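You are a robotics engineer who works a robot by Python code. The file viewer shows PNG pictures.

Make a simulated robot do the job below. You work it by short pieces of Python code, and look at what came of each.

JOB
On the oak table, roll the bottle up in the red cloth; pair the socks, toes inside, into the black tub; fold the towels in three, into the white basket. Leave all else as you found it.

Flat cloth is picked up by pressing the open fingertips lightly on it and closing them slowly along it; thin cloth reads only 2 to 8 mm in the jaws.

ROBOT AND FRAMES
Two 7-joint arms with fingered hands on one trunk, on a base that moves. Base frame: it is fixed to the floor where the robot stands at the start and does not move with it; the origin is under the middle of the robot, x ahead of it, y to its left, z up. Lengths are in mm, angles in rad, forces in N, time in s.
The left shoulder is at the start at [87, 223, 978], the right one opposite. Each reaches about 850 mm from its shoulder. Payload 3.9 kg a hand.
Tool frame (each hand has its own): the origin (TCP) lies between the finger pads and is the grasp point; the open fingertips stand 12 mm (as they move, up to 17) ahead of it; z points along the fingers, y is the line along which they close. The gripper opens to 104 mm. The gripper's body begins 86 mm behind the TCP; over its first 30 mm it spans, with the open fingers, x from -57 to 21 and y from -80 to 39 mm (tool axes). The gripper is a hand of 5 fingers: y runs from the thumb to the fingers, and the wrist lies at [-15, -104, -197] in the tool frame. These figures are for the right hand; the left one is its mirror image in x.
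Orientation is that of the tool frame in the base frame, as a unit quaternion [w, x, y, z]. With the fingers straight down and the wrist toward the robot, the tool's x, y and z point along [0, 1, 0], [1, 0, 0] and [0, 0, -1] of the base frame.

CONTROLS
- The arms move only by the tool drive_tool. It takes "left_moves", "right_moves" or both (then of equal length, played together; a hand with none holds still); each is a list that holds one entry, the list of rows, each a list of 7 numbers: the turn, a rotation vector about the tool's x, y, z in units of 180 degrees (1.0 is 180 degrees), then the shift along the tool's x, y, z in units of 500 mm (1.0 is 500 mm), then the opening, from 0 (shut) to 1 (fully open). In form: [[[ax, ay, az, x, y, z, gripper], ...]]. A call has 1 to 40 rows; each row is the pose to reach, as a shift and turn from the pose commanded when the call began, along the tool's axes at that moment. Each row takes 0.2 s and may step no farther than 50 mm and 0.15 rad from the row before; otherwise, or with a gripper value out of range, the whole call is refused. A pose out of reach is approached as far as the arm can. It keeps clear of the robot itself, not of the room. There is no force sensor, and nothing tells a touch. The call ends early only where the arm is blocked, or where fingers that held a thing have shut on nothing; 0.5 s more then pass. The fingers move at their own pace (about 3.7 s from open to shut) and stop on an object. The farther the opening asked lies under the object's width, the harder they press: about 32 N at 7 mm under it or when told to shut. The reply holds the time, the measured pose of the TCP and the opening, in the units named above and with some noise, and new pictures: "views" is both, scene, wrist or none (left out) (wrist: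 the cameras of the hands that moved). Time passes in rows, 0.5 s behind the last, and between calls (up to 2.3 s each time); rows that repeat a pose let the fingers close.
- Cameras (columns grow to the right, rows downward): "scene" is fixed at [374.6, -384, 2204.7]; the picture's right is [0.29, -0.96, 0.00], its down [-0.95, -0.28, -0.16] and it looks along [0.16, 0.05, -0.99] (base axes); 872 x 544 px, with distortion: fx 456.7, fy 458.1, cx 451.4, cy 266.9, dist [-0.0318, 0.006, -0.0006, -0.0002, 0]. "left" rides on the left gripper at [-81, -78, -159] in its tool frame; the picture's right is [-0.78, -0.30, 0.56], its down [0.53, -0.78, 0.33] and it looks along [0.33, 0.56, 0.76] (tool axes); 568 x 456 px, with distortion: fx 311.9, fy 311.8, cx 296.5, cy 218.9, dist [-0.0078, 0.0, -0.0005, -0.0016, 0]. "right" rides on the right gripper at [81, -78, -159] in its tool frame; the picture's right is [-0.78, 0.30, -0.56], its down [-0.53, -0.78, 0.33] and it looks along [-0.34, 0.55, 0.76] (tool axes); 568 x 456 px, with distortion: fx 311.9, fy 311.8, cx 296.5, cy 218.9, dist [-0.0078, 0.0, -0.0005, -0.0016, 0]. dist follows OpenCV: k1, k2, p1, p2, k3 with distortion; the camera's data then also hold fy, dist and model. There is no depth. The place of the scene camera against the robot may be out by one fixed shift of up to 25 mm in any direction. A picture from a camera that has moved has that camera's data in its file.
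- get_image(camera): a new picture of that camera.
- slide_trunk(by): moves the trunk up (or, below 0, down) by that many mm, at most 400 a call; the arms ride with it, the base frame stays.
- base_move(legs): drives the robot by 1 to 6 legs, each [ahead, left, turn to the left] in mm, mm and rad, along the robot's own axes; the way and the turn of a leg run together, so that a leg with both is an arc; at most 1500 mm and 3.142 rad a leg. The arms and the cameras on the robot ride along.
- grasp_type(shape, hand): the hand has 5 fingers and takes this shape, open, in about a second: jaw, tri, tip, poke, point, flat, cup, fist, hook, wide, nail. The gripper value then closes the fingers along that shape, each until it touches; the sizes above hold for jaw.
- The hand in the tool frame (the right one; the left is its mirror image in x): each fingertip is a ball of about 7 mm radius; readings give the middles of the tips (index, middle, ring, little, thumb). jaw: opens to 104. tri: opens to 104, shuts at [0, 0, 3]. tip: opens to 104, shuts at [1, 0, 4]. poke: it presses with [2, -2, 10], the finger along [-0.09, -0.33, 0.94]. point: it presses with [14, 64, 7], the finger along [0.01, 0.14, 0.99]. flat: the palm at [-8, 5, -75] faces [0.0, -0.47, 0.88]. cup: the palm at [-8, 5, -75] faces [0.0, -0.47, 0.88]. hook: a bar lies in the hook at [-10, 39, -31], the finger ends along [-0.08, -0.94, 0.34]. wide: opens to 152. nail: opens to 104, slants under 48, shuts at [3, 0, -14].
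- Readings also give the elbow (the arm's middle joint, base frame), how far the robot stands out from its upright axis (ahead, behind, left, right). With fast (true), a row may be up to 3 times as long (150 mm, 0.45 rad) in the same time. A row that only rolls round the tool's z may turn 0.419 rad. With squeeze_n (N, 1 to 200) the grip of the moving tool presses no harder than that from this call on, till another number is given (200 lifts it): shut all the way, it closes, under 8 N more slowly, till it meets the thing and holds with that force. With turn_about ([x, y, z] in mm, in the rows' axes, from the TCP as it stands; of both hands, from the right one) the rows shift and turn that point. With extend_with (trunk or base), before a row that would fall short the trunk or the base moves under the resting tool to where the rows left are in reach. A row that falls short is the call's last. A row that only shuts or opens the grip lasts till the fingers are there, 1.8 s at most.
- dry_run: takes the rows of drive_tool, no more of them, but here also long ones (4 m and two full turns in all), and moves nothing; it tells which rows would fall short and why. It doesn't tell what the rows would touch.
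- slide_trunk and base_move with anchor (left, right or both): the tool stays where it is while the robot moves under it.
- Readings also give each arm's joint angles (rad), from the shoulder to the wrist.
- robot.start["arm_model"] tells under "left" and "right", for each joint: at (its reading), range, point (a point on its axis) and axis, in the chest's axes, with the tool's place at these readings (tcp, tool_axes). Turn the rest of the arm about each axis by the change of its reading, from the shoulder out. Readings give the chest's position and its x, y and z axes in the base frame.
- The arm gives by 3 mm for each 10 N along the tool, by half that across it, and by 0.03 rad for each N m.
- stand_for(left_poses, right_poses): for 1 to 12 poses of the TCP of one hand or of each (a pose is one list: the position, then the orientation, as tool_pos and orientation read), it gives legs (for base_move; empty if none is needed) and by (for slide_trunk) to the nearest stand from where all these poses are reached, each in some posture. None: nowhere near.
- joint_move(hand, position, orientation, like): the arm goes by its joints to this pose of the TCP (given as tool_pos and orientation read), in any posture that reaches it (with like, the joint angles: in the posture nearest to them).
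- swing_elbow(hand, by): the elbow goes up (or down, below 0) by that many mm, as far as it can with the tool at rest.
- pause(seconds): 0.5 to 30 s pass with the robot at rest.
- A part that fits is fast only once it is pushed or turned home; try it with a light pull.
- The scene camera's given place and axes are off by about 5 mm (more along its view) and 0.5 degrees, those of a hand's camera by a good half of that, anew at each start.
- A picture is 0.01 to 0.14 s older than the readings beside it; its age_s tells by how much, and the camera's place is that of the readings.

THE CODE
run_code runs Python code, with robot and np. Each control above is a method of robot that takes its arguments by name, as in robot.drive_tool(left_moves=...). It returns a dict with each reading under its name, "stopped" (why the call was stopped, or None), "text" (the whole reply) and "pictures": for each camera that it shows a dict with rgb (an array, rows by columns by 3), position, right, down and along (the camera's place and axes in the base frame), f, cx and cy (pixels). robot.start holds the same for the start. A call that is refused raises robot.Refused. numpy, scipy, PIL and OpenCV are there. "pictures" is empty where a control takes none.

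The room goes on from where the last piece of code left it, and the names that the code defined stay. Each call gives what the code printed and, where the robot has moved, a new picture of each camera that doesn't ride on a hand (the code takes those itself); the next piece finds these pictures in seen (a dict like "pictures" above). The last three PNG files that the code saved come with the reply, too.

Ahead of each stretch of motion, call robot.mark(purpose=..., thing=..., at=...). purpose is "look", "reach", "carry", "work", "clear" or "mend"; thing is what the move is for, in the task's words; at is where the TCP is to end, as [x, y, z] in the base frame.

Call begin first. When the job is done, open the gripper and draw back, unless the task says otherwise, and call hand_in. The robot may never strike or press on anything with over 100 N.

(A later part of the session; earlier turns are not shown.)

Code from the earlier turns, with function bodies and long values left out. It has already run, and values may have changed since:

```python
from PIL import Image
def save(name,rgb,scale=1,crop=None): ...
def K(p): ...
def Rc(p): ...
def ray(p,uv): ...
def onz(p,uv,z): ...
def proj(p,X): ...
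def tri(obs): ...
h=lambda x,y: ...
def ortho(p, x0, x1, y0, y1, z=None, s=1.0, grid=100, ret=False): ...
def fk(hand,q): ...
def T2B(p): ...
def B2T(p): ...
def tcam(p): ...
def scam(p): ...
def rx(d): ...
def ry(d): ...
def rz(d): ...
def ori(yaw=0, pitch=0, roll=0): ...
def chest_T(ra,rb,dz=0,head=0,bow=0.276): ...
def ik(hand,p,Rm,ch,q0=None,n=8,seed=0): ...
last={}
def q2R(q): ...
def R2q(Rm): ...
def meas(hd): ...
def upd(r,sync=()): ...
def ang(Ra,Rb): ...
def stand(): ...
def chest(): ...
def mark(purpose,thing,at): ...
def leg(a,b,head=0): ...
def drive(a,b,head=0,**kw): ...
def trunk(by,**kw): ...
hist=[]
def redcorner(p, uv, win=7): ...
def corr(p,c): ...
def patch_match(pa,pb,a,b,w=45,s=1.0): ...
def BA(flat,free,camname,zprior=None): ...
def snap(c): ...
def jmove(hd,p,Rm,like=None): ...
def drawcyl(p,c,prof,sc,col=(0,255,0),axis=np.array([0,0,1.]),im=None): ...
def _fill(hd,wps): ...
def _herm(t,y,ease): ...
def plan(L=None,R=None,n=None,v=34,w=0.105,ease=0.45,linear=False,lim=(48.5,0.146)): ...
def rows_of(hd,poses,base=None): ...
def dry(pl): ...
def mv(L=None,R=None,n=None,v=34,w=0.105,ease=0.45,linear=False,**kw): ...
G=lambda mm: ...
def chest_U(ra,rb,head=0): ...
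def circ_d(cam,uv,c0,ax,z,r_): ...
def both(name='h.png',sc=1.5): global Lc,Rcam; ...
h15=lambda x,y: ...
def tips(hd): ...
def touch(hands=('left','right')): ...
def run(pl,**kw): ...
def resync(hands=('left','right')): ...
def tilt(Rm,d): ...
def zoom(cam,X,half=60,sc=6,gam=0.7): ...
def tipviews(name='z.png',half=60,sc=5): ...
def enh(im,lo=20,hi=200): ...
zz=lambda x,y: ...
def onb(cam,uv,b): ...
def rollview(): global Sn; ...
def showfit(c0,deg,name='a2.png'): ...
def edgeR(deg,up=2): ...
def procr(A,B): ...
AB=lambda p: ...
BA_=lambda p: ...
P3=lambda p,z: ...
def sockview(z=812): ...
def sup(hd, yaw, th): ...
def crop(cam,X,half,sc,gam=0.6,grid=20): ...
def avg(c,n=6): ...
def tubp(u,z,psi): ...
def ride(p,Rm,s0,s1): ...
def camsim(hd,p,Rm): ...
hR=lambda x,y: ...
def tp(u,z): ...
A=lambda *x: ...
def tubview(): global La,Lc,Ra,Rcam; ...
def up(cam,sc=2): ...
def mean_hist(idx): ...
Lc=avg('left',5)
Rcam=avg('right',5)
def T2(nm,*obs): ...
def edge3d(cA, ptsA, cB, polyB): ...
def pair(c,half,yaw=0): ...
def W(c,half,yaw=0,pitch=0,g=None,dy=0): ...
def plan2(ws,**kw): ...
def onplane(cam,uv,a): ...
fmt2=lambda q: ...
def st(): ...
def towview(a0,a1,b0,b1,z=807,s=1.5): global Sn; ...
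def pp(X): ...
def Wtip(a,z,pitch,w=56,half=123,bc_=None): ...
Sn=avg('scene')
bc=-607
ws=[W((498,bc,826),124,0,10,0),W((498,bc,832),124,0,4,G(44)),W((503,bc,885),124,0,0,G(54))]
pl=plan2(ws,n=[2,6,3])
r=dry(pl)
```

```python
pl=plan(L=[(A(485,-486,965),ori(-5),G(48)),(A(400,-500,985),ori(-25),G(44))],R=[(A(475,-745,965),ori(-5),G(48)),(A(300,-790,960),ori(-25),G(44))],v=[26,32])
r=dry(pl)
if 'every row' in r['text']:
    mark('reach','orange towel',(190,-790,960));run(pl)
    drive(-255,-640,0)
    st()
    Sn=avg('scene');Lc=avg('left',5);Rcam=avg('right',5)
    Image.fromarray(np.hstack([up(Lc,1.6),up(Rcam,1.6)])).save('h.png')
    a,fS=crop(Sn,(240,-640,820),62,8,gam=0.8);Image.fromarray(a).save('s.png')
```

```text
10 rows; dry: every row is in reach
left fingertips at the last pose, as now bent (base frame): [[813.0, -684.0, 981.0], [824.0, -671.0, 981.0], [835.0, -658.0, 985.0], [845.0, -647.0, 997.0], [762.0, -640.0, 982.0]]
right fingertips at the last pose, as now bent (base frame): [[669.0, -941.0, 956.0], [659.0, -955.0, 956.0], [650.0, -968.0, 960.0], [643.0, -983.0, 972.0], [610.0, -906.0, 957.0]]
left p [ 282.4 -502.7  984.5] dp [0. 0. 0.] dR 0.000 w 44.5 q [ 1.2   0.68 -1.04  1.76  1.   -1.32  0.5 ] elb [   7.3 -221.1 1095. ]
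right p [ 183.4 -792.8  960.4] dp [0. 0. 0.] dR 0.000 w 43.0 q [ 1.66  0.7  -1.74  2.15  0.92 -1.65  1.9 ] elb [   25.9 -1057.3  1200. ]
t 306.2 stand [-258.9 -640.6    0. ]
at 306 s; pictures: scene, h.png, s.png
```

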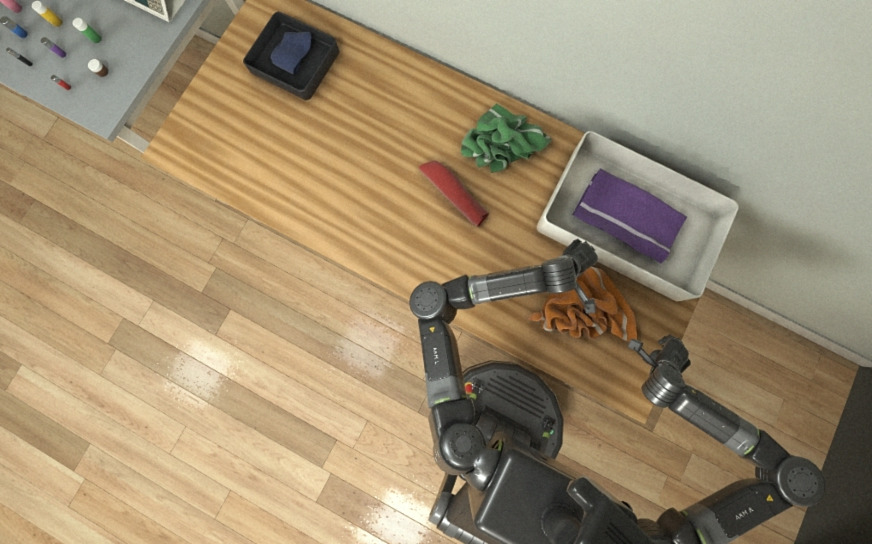

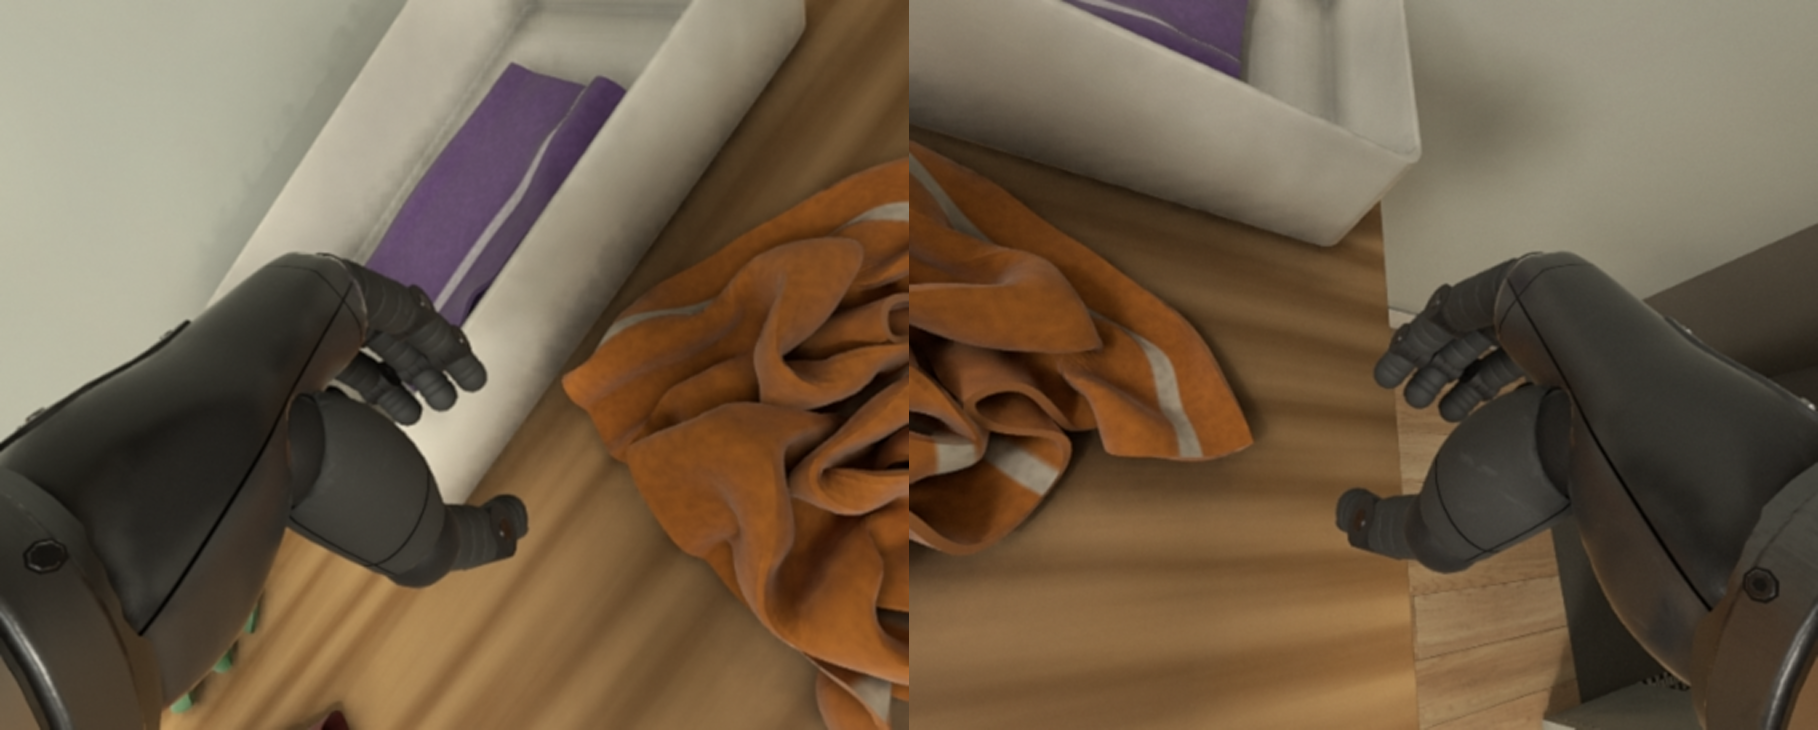

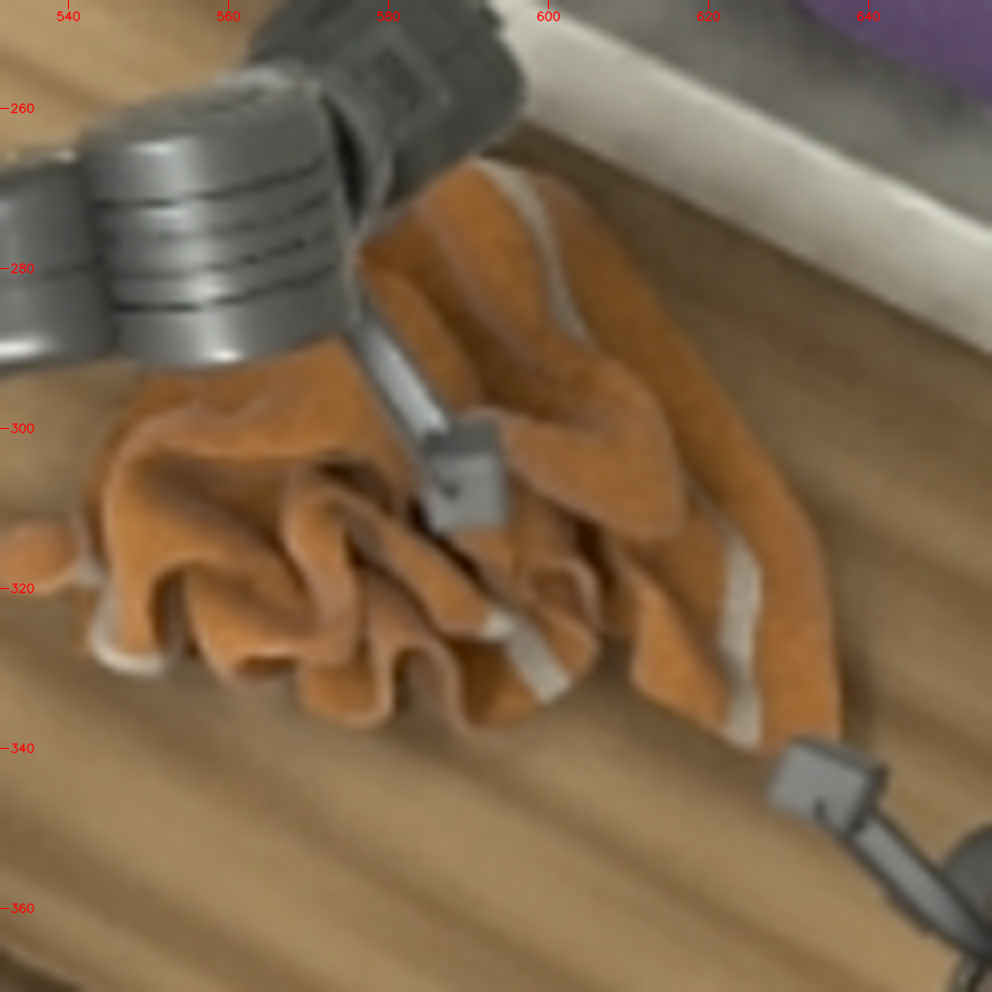

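```python
print('dark thing foot',onz(Sn,(860,367),0),onz(Sn,(797,543),0))
h16=lambda x,y:((x+0.5)/1.6-0.5,(y+0.5)/1.6-0.5)
print(onz(Rcam,h16(1552-909,530),0),onz(Rcam,h16(1578-909,700),0))
XL=A(335,-560,815)
S0=[q for t,nm,q in hist if nm=='scene' and t is not None and 270<t<286][-1]
a1,f1=crop(Lc,XL,60,7.5,gam=0.7);a2,f2=crop(S0,XL,30,15,gam=0.7)
Image.fromarray(np.hstack([a1,a2])).save('z.png')
Image.fromarray(np.hstack([ortho(x,80,400,-830,-460,z=812,s=1.65,grid=50) for x in (Lc,Rcam,S0)])).save('o.png')
c=[]
for i,(t,nm,q) in enumerate(hist):
    if nm=='scene': continue
    d=XL-q['position'];
    if d@q['along']<50: continue
    u,v=proj(q,XL)[0]
    if 10<u<560 and 10<v<446: c.append((round(np.linalg.norm(d)),i,t,nm,round(u),round(v),np.round(q['position'])))
for x in sorted(c,key=lambda x:x[0])[:16]: print(x)
```

```text
dark thing foot [  763.2 -2102.5     0. ] [ -114.  -2112.8     0. ]
[  160.8 -2093.6     0. ] [ -306.3 -2083.1     0. ]
(365, 187, 306.2, 'left', 384, 236, array([ 177., -543., 1144.]))
(669, 33, 67.5, 'right', 558, 361, array([ 37.,  36., 877.]))
(678, 28, 63.9, 'right', 506, 375, array([  97.,   24., 1065.]))
(678, 31, 64.8, 'right', 506, 375, array([  97.,   24., 1064.]))
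(683, 40, 74.4, 'right', 555, 391, array([ 53.,  62., 843.]))
(695, 10, 29.1, 'right', 478, 345, array([ 94.,  79., 948.]))
(695, 11, 32.1, 'right', 478, 345, array([ 94.,  79., 948.]))
(696, 9, 28.3, 'right', 476, 345, array([ 94.,  79., 951.]))
(697, 35, 69.0, 'right', 536, 376, array([ 23.,  63., 847.]))
(707, 24, 58.4, 'left', 190, 20, array([ 152.,   88., 1027.]))
(724, 6, 26.5, 'right', 420, 338, array([  96.,   80., 1052.]))
(731, 46, 78.2, 'right', 464, 321, array([ 25.,  98., 879.]))
(734, 37, 71.7, 'right', 506, 340, array([-53.,  62., 843.]))
(756, 22, 54.0, 'left', 131, 61, array([-23.,  88., 968.]))
(760, 1, 6.0, 'right', 209, 155, array([-117., -555., 1426.]))
(768, 17, 42.4, 'left', 139, 35, array([-34.,  96., 969.]))
at 306 s; pictures: z.png, o.png
```

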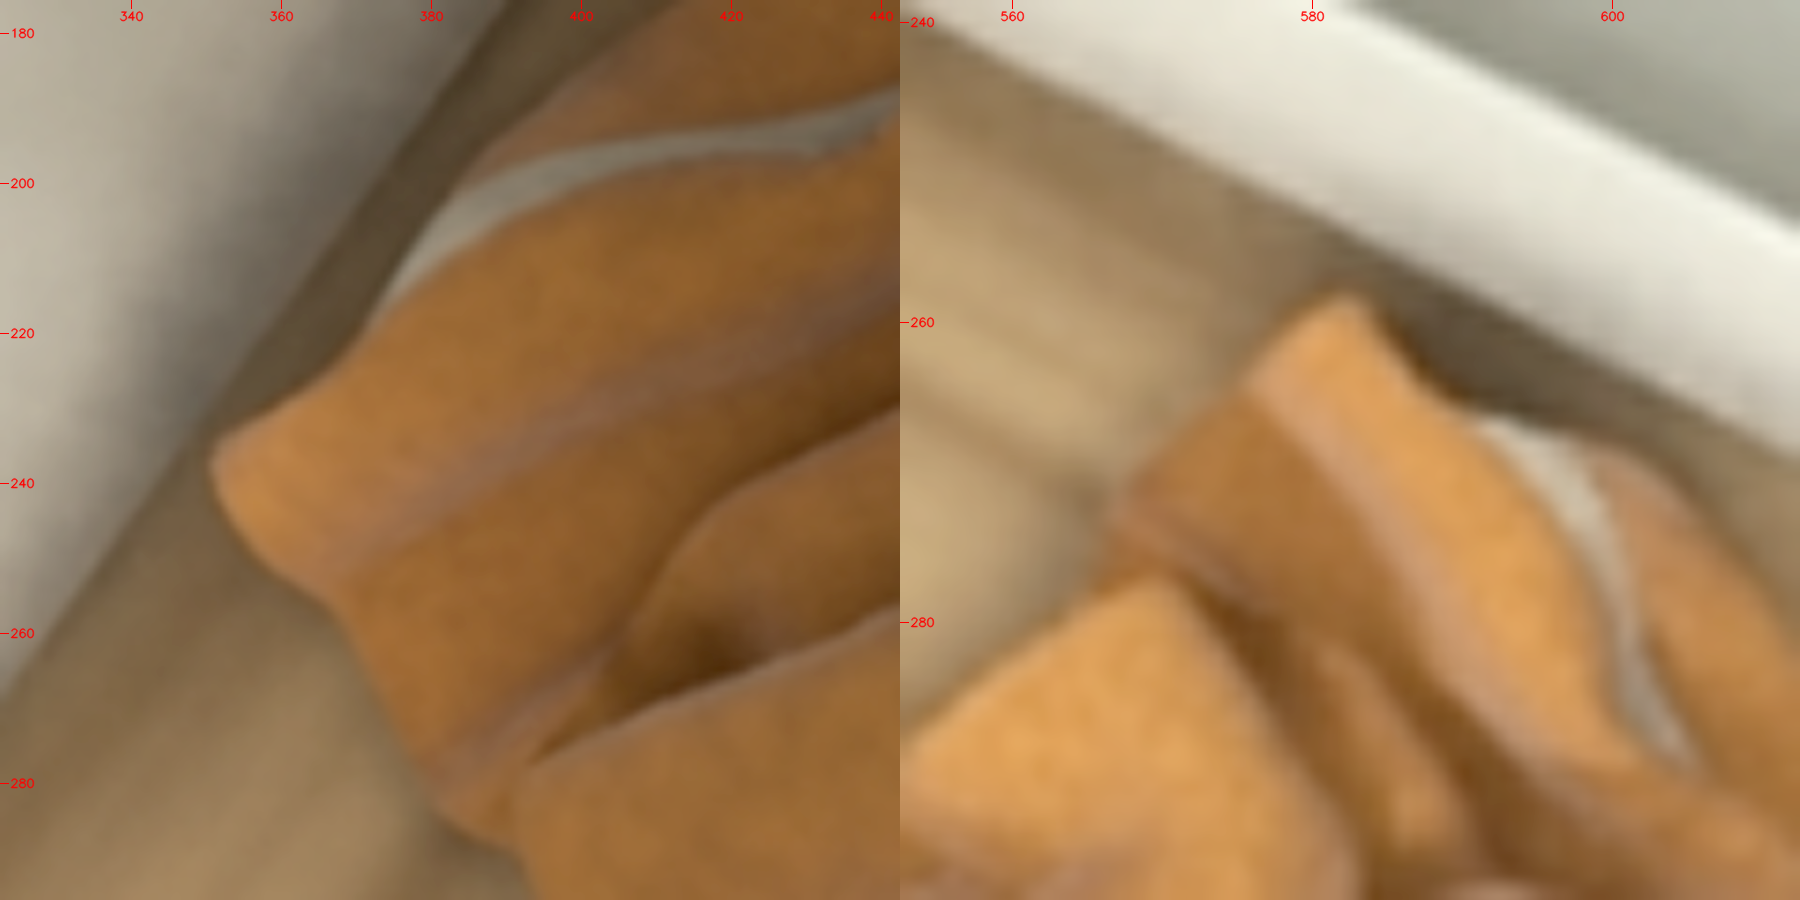

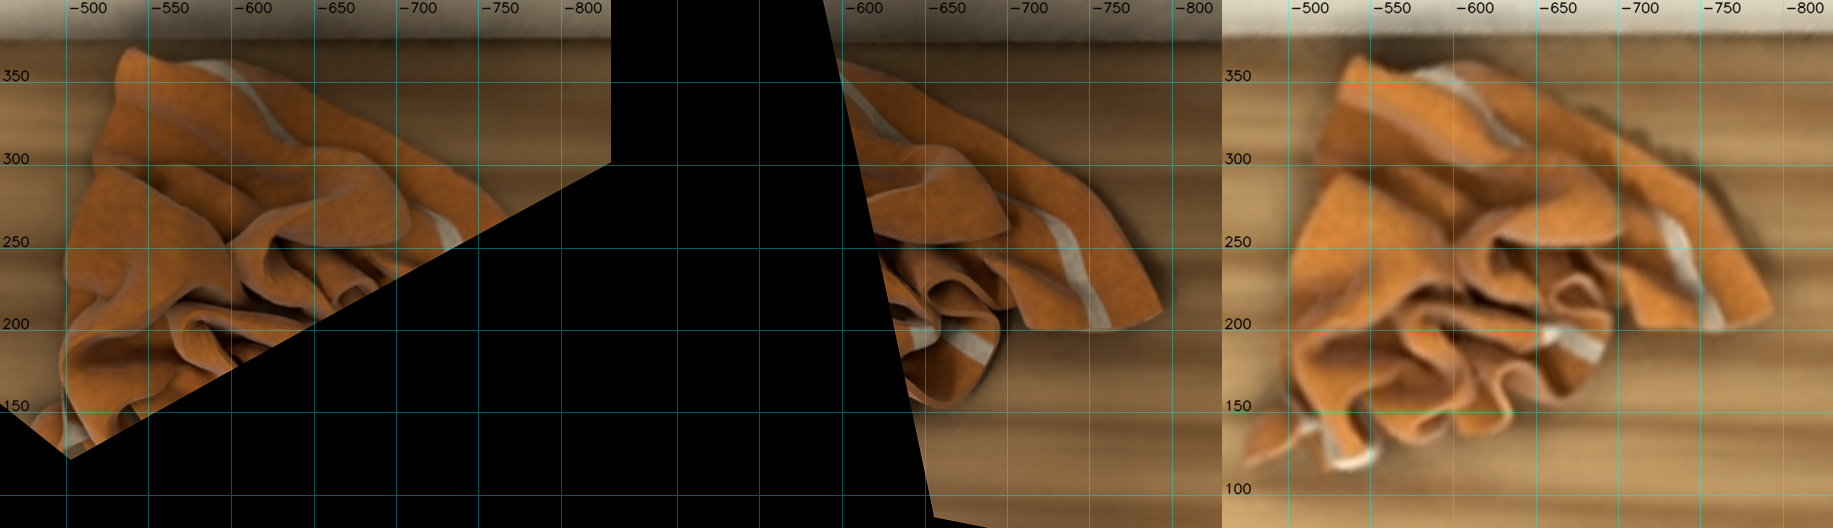

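```python
XR=A(225,-765,815)
V1=hist[1][2]
a1,f1=crop(Rcam,XR,60,7.5,gam=0.7);a2,f2=crop(S0,XR,30,15,gam=0.7)
Image.fromarray(np.hstack([a1,a2])).save('z.png')
print(Rcam['position'],S0['position'],V1['position'])
```

```text
[ 145.  -683.4 1121.5] [ -54.5 -303.1 2198.7] [-117.4 -555.4 1426.2]
at 306 s; pictures: z.png
```

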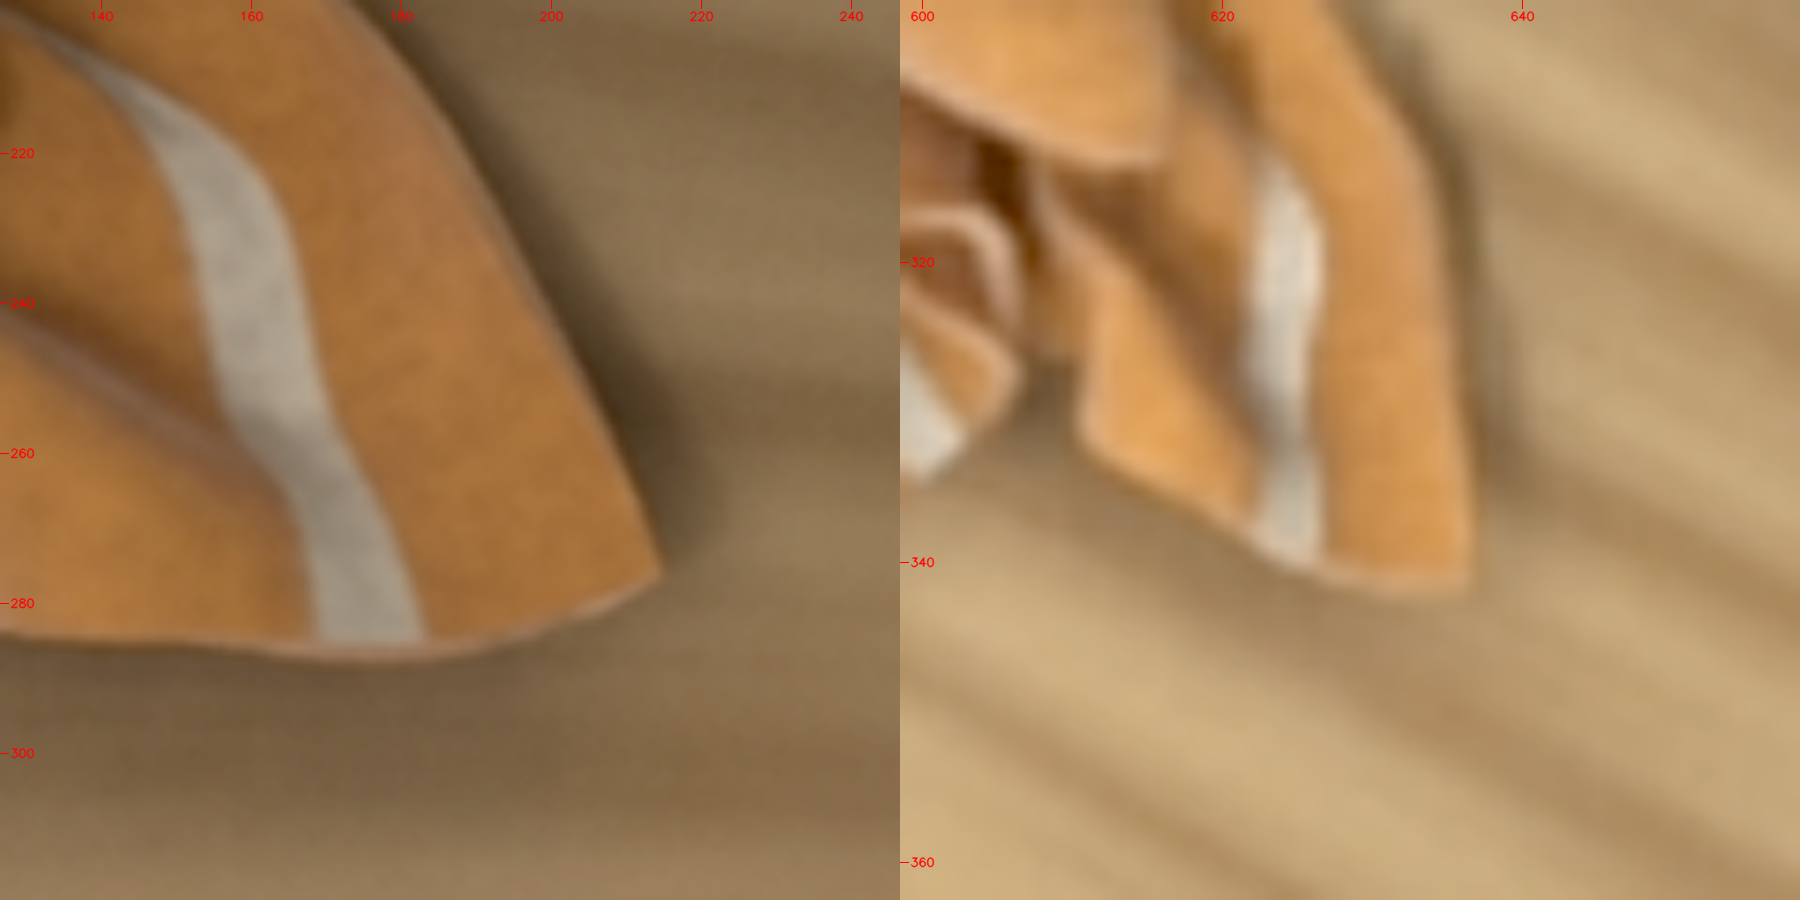

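```python
R_prev=Rcam;fprev=f1
pl=plan(R=[(A(228,-770,885),ori(-57),G(46))],v=22)
r=dry(pl)
if 'every row' in r['text']:
    mark('reach','orange towel',(228,-770,885));run(pl);st()
    Rcam=avg('right',5)
    a2,f2=crop(Rcam,XR,80,5.625,gam=0.7)
    Image.fromarray(np.hstack([a1,a2])).save('z.png');Image.fromarray(up(Rcam,1.6)).save('h.png')
```

```text
6 rows; dry: every row is in reach
right fingertips at the last pose, as now bent (base frame): [[587.0, -917.0, 881.0], [571.0, -923.0, 881.0], [557.0, -930.0, 885.0], [544.0, -938.0, 897.0], [559.0, -864.0, 882.0]]
left p [ 281.5 -502.   984.9] dp [-1.   0.7  0.4] dR 0.003 w 44.5 q [ 1.2   0.69 -1.04  1.77  1.   -1.32  0.5 ] elb [   7.3 -221.1 1095. ]
right p [ 227.  -769.8  885.4] dp [-1.   0.2  0.4] dR 0.005 w 44.5 q [ 1.48  0.41 -1.74  1.73  0.95 -1.82  2.33] elb [  68.2 -975.  1147. ]
t 308.1 stand [-258.8 -640.6    0. ]
at 308 s; pictures: scene, z.png, h.png
```

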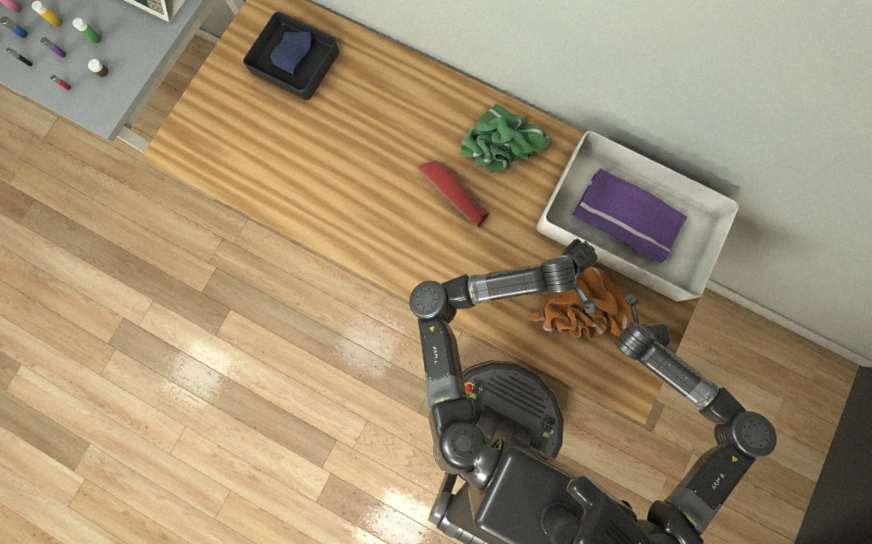

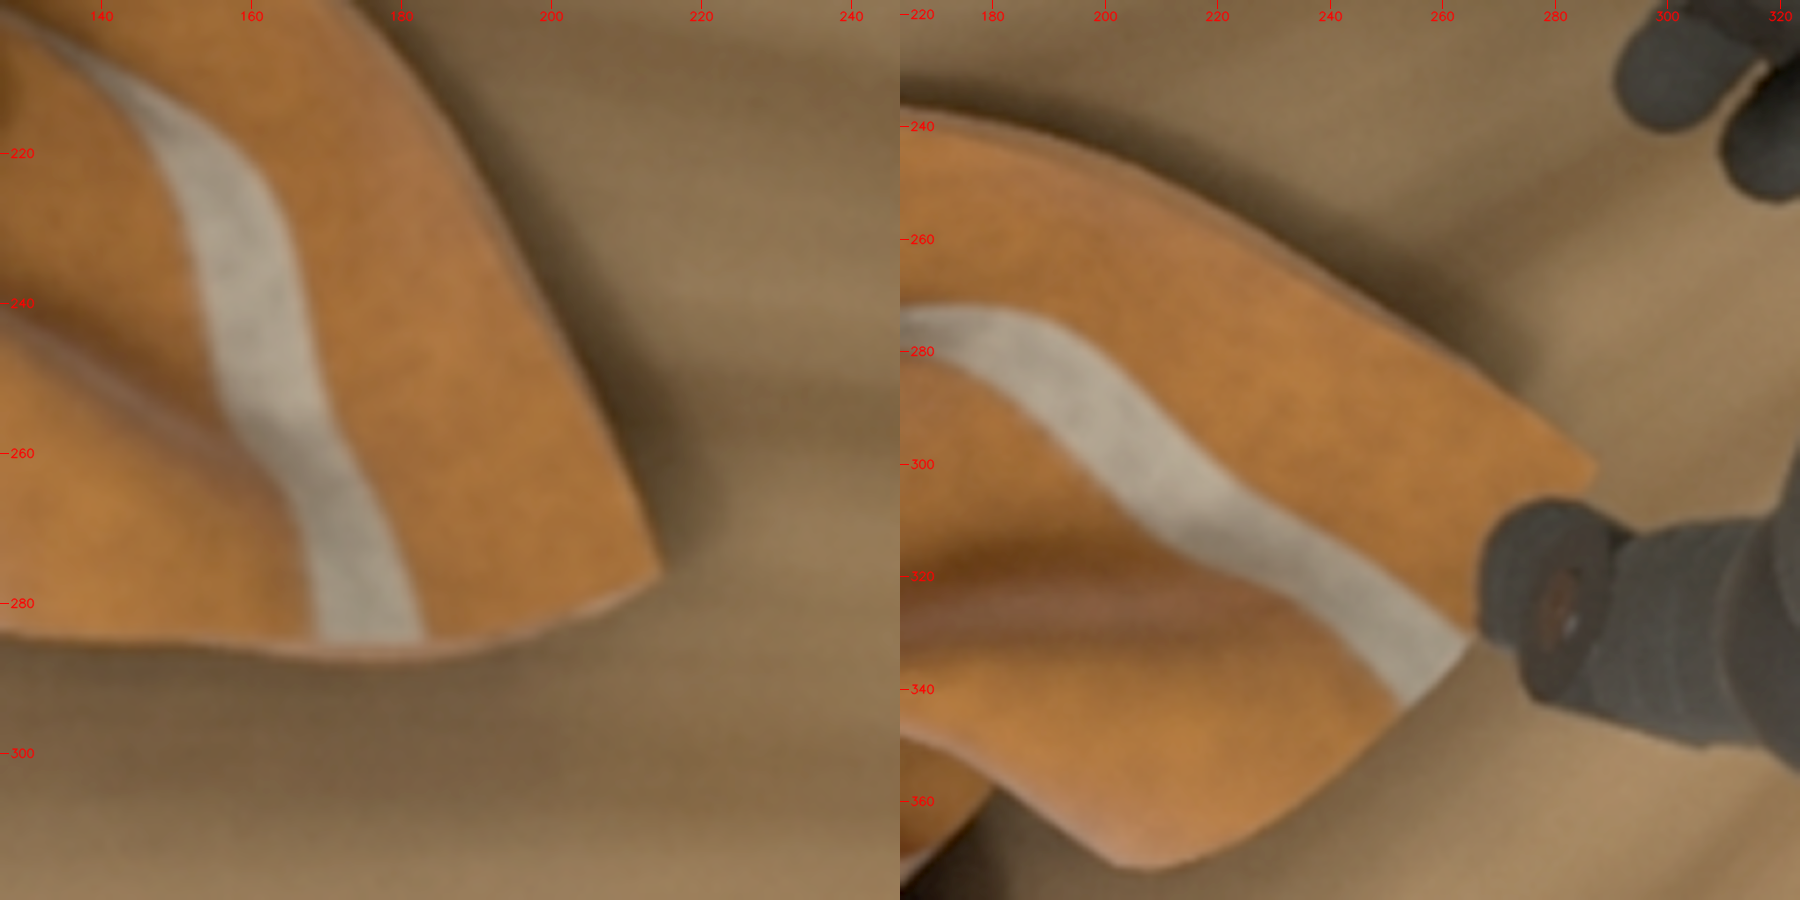

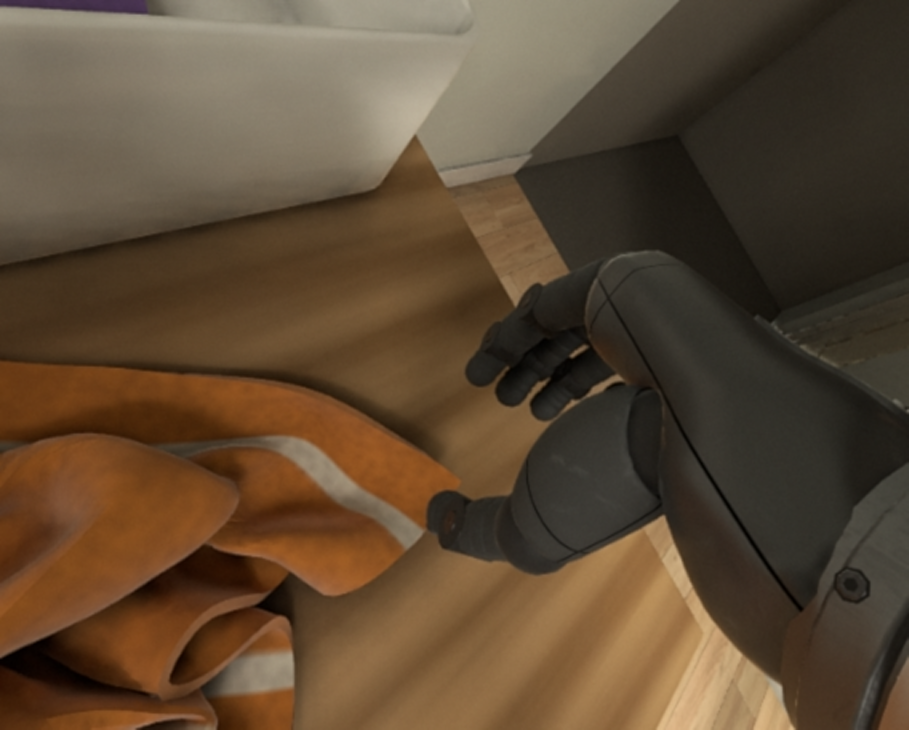

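```python
T2('tip',(R_prev,fprev(662,572)),(Rcam,f2(698,465)))
T2('stripe a',(R_prev,fprev(425,642)),(Rcam,f2(572,637)))
T2('stripe b',(R_prev,fprev(318,642)),(Rcam,f2(505,707)))
print('edge');edge3d(R_prev,[fprev(*p) for p in [(625,470),(580,370),(530,260),(470,150)]],Rcam,[f2(*p) for p in [(698,465),(575,368),(430,275),(290,190),(150,130),(0,105)]]);
print('stripe');edge3d(R_prev,[fprev(*p) for p in [(385,520),(335,420),(305,300)]],Rcam,[f2(*p) for p in [(572,637),(450,550),(340,487),(270,425),(190,345),(120,310)]]);
```

```text
tip [ 207.2 -785.7  835.9] [0.0, 0.0]
stripe a [ 198.2 -758.8  831.1] [0.3, 0.3]
stripe b [ 197.1 -745.9  832.8] [0.0, 0.0]
edge
[ 222. -783.  828.] 0.0
[ 242. -784.  804.] 0.0
[ 249. -769.  828.] 1.0
[ 249. -752.  862.] 0.7
stripe
[ 215. -756.  820.] 0.2
[ 233. -753.  799.] 0.0
[ 249. -747.  801.] 0.0
at 308 s; pictures: none, as the robot has not moved
```

```python
gr=A(227,-766,813.5);RR=ori(-62)
pl=plan(R=[(gr+[1,-2,35],RR,G(38)),(gr,RR,G(38))],n=[2,3])
r=dry(pl)
if 'every row' in r['text']:
    mark('reach','orange towel',gr);t0={h:tips(h) for h in ('left','right')}
    run(pl);touch(('right',))
    both();Image.fromarray(np.hstack([zoom(Lc,gr,70,5),zoom(Rcam,gr,70,5)])).save('z.png')
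```

```text
5 rows; dry: every row is in reach
right fingertips at the last pose, as now bent (base frame): [[585.0, -915.0, 809.0], [569.0, -920.0, 809.0], [553.0, -925.0, 813.0], [540.0, -931.0, 825.0], [561.0, -859.0, 810.0]]
right cmd z 813.5 dp [-0.3  0.2  1.3] drot [ 0.004  0.003 -0.003] w 36.7 dtips z [-0.4 -0.8  1.1  0.3 -0.2] y [-4.2 -4.4 -1.8 -2.9  4.5]
at 310 s; pictures: scene, h.png, z.png
```

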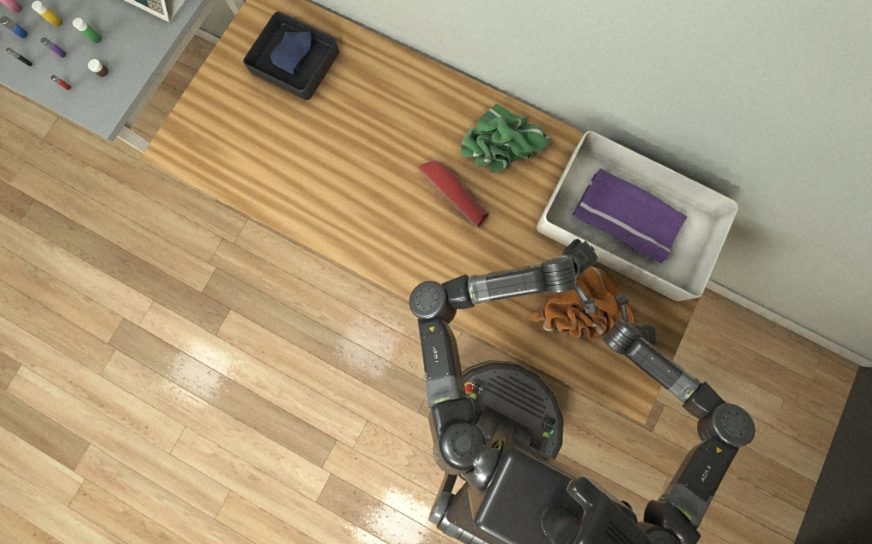

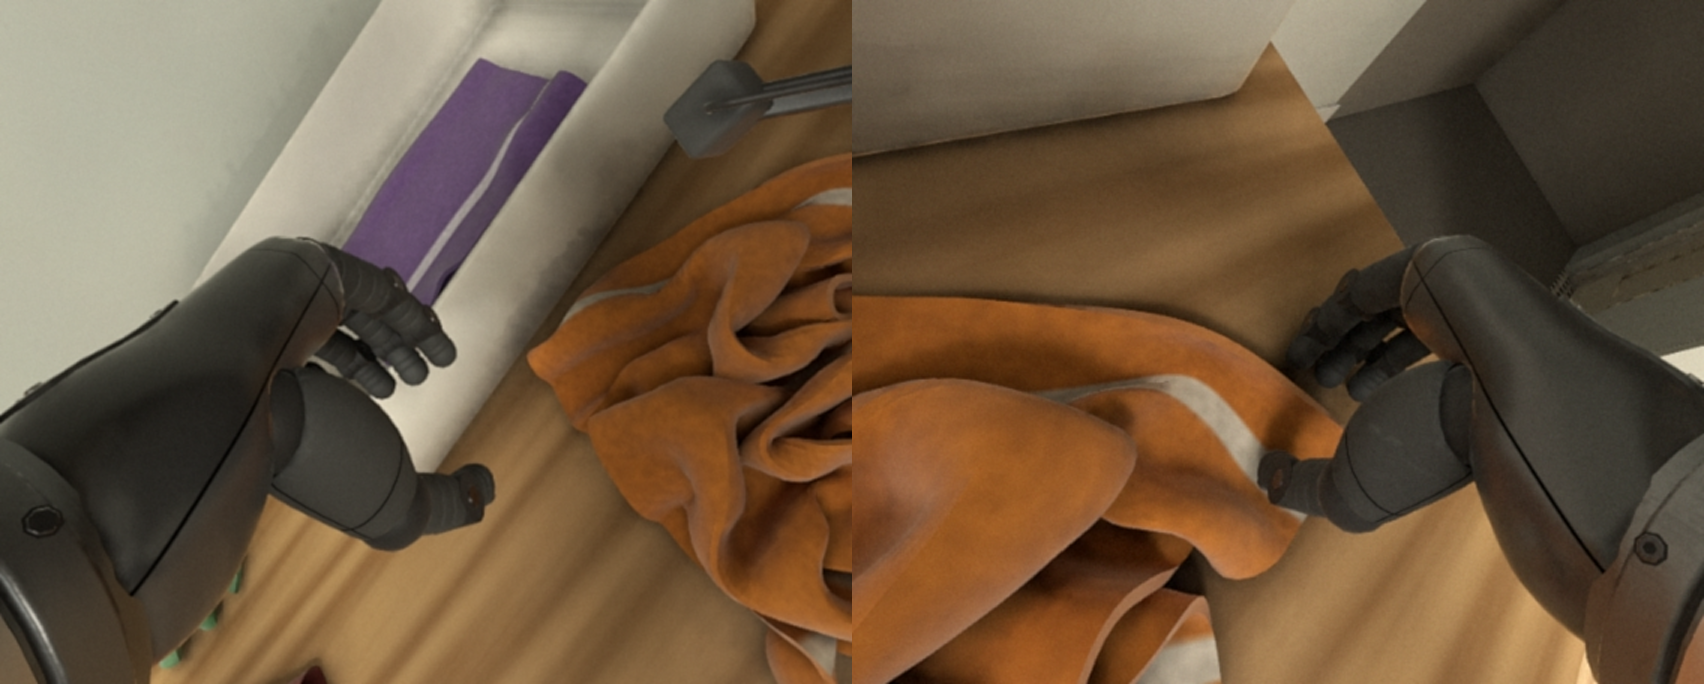

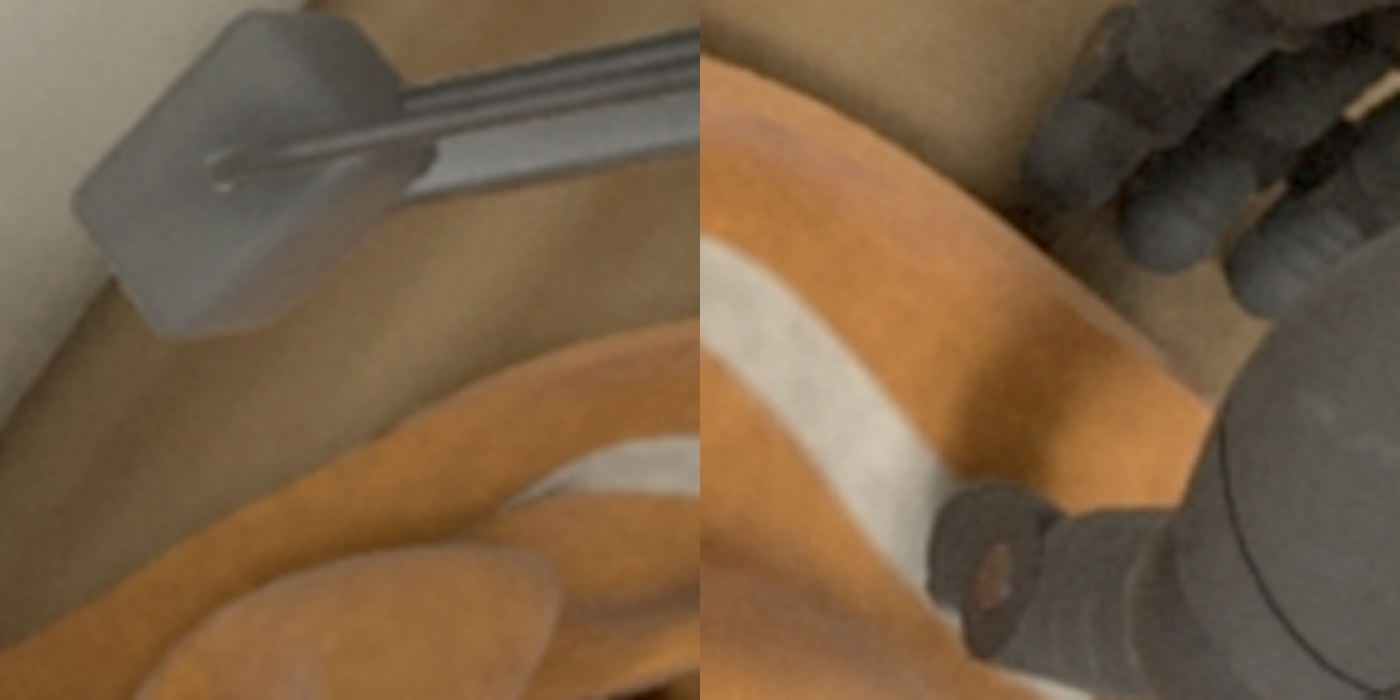

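```python
mark('work','orange towel',gr)
mv(R=[(gr+[0,0,-1.5],None,G(26)),(gr+[0,0,-1.5],None,G(3)),(None,None,0)],n=[3,7,1],linear=True)
print(last['right_gripper_width']);touch(('right',))
both();Image.fromarray(np.hstack([zoom(Lc,gr,70,5),zoom(Rcam,gr,70,5)])).save('z.png')
```

```text
2.9
right cmd z 812.0 dp [-0.5  0.5  0.8] drot [ 0.004  0.003 -0.003] w 2.9 dtips z [ 0.7 -2.2  0.5 -1.1 -4.1] y [-18.5 -24.8 -24.9 -25.9  32.8]
at 313 s; pictures: scene, h.png, z.png
```

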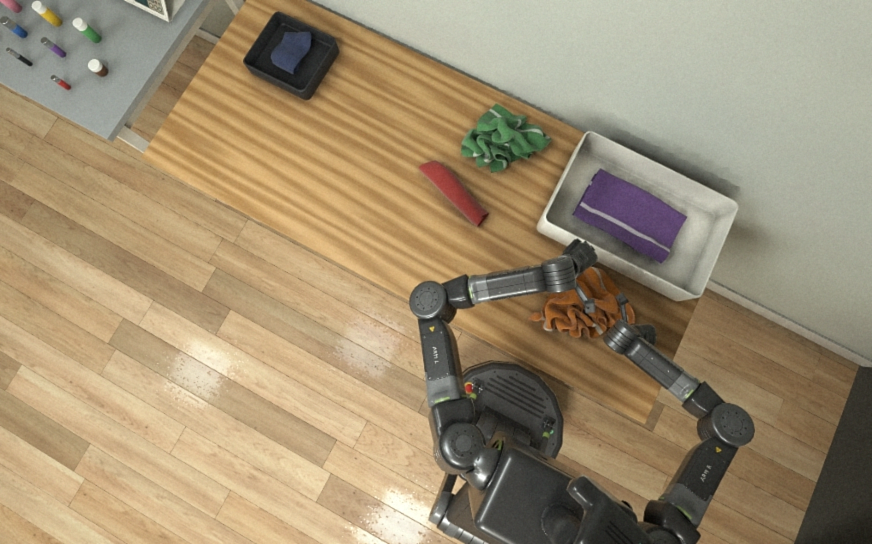

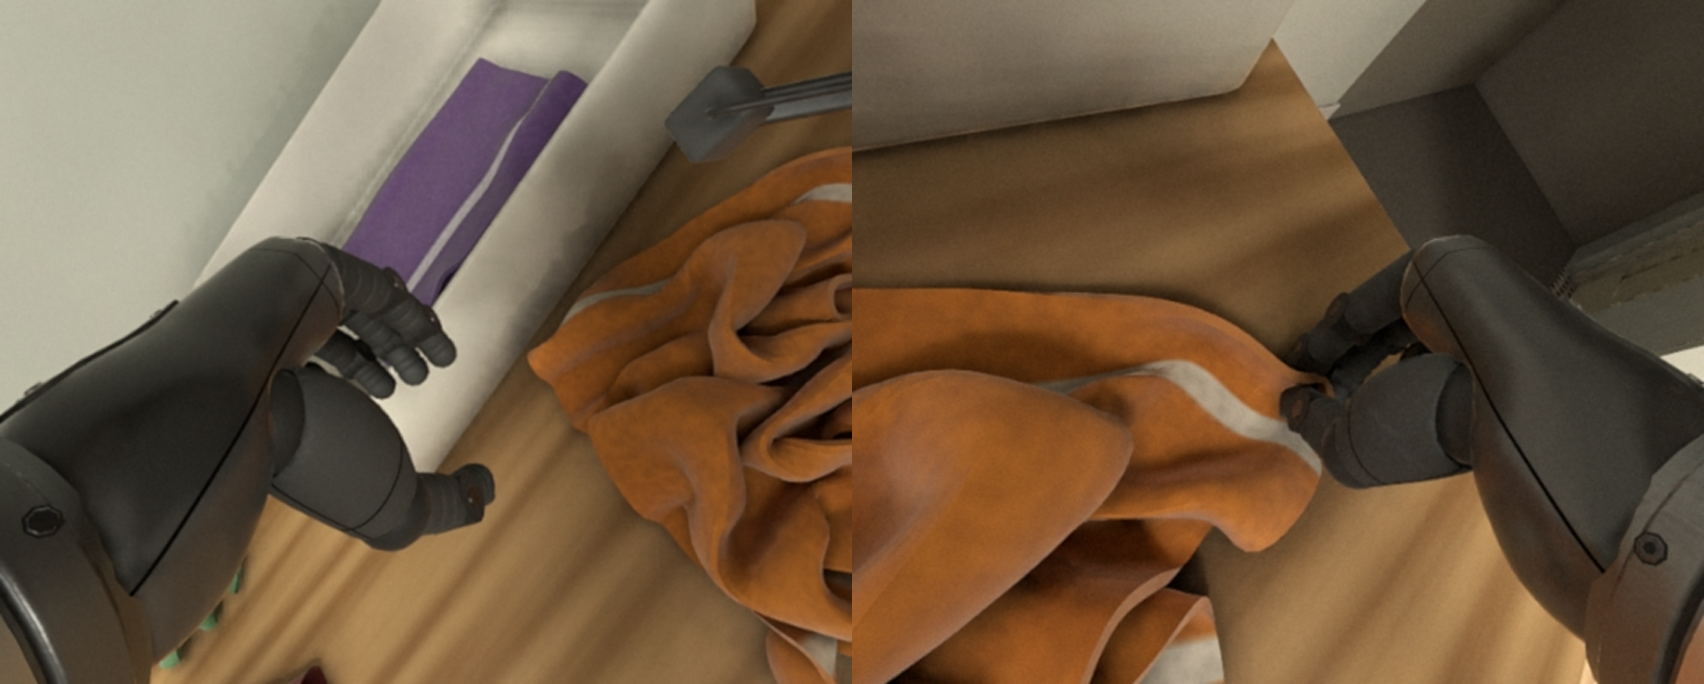

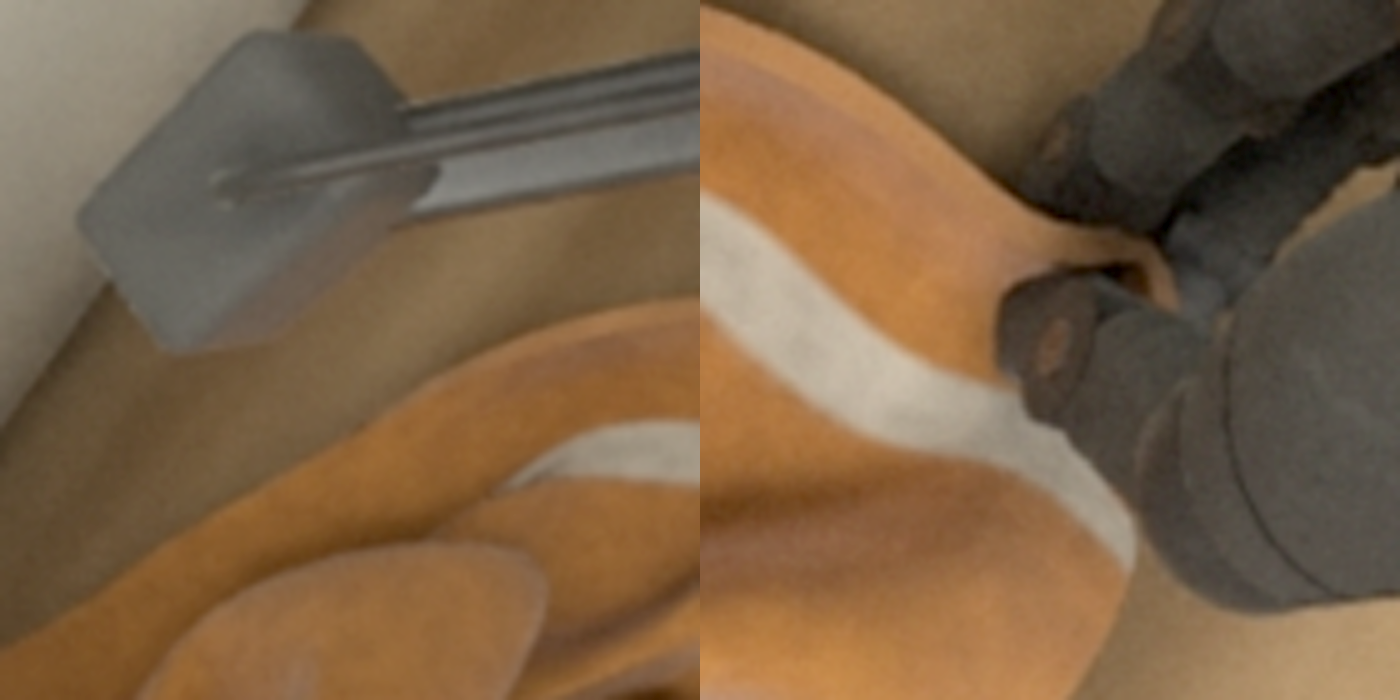

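```python
pl=plan(R=[(A(215,-782,880),ori(-55),0),(A(170,-835,1000),ori(-40),0)],v=[18,24])
r=dry(pl)
if 'every row' in r['text']:
    mark('work','orange towel',(170,-835,1000));run(pl);st()
    both();Sn=avg('scene')
    a,fS=crop(Sn,(240,-660,820),70,7,gam=0.8);Image.fromarray(a).save('s.png')
```

```text
10 rows; dry: every row is in reach
right fingertips at the last pose, as now bent (base frame): [[513.0, -951.0, 995.0], [496.0, -957.0, 998.0], [482.0, -965.0, 1000.0], [472.0, -976.0, 1013.0], [504.0, -945.0, 1001.0]]
left p [ 282.  -502.8  985. ] dp [-0.5 -0.1  0.5] dR 0.003 w 44.5 q [ 1.2   0.68 -1.04  1.76  1.   -1.32  0.5 ] elb [   8.4 -221.9 1094. ]
right p [ 169.  -834.9  999.8] dp [-1.   0.1 -0.2] dR 0.004 w 2.9 q [ 1.77  0.76 -1.72  2.19  1.09 -1.8   2.08] elb [   10.6 -1073.5  1226. ]
t 315.6 stand [-258.8 -640.6    0. ]
at 316 s; pictures: scene, h.png, s.png
```

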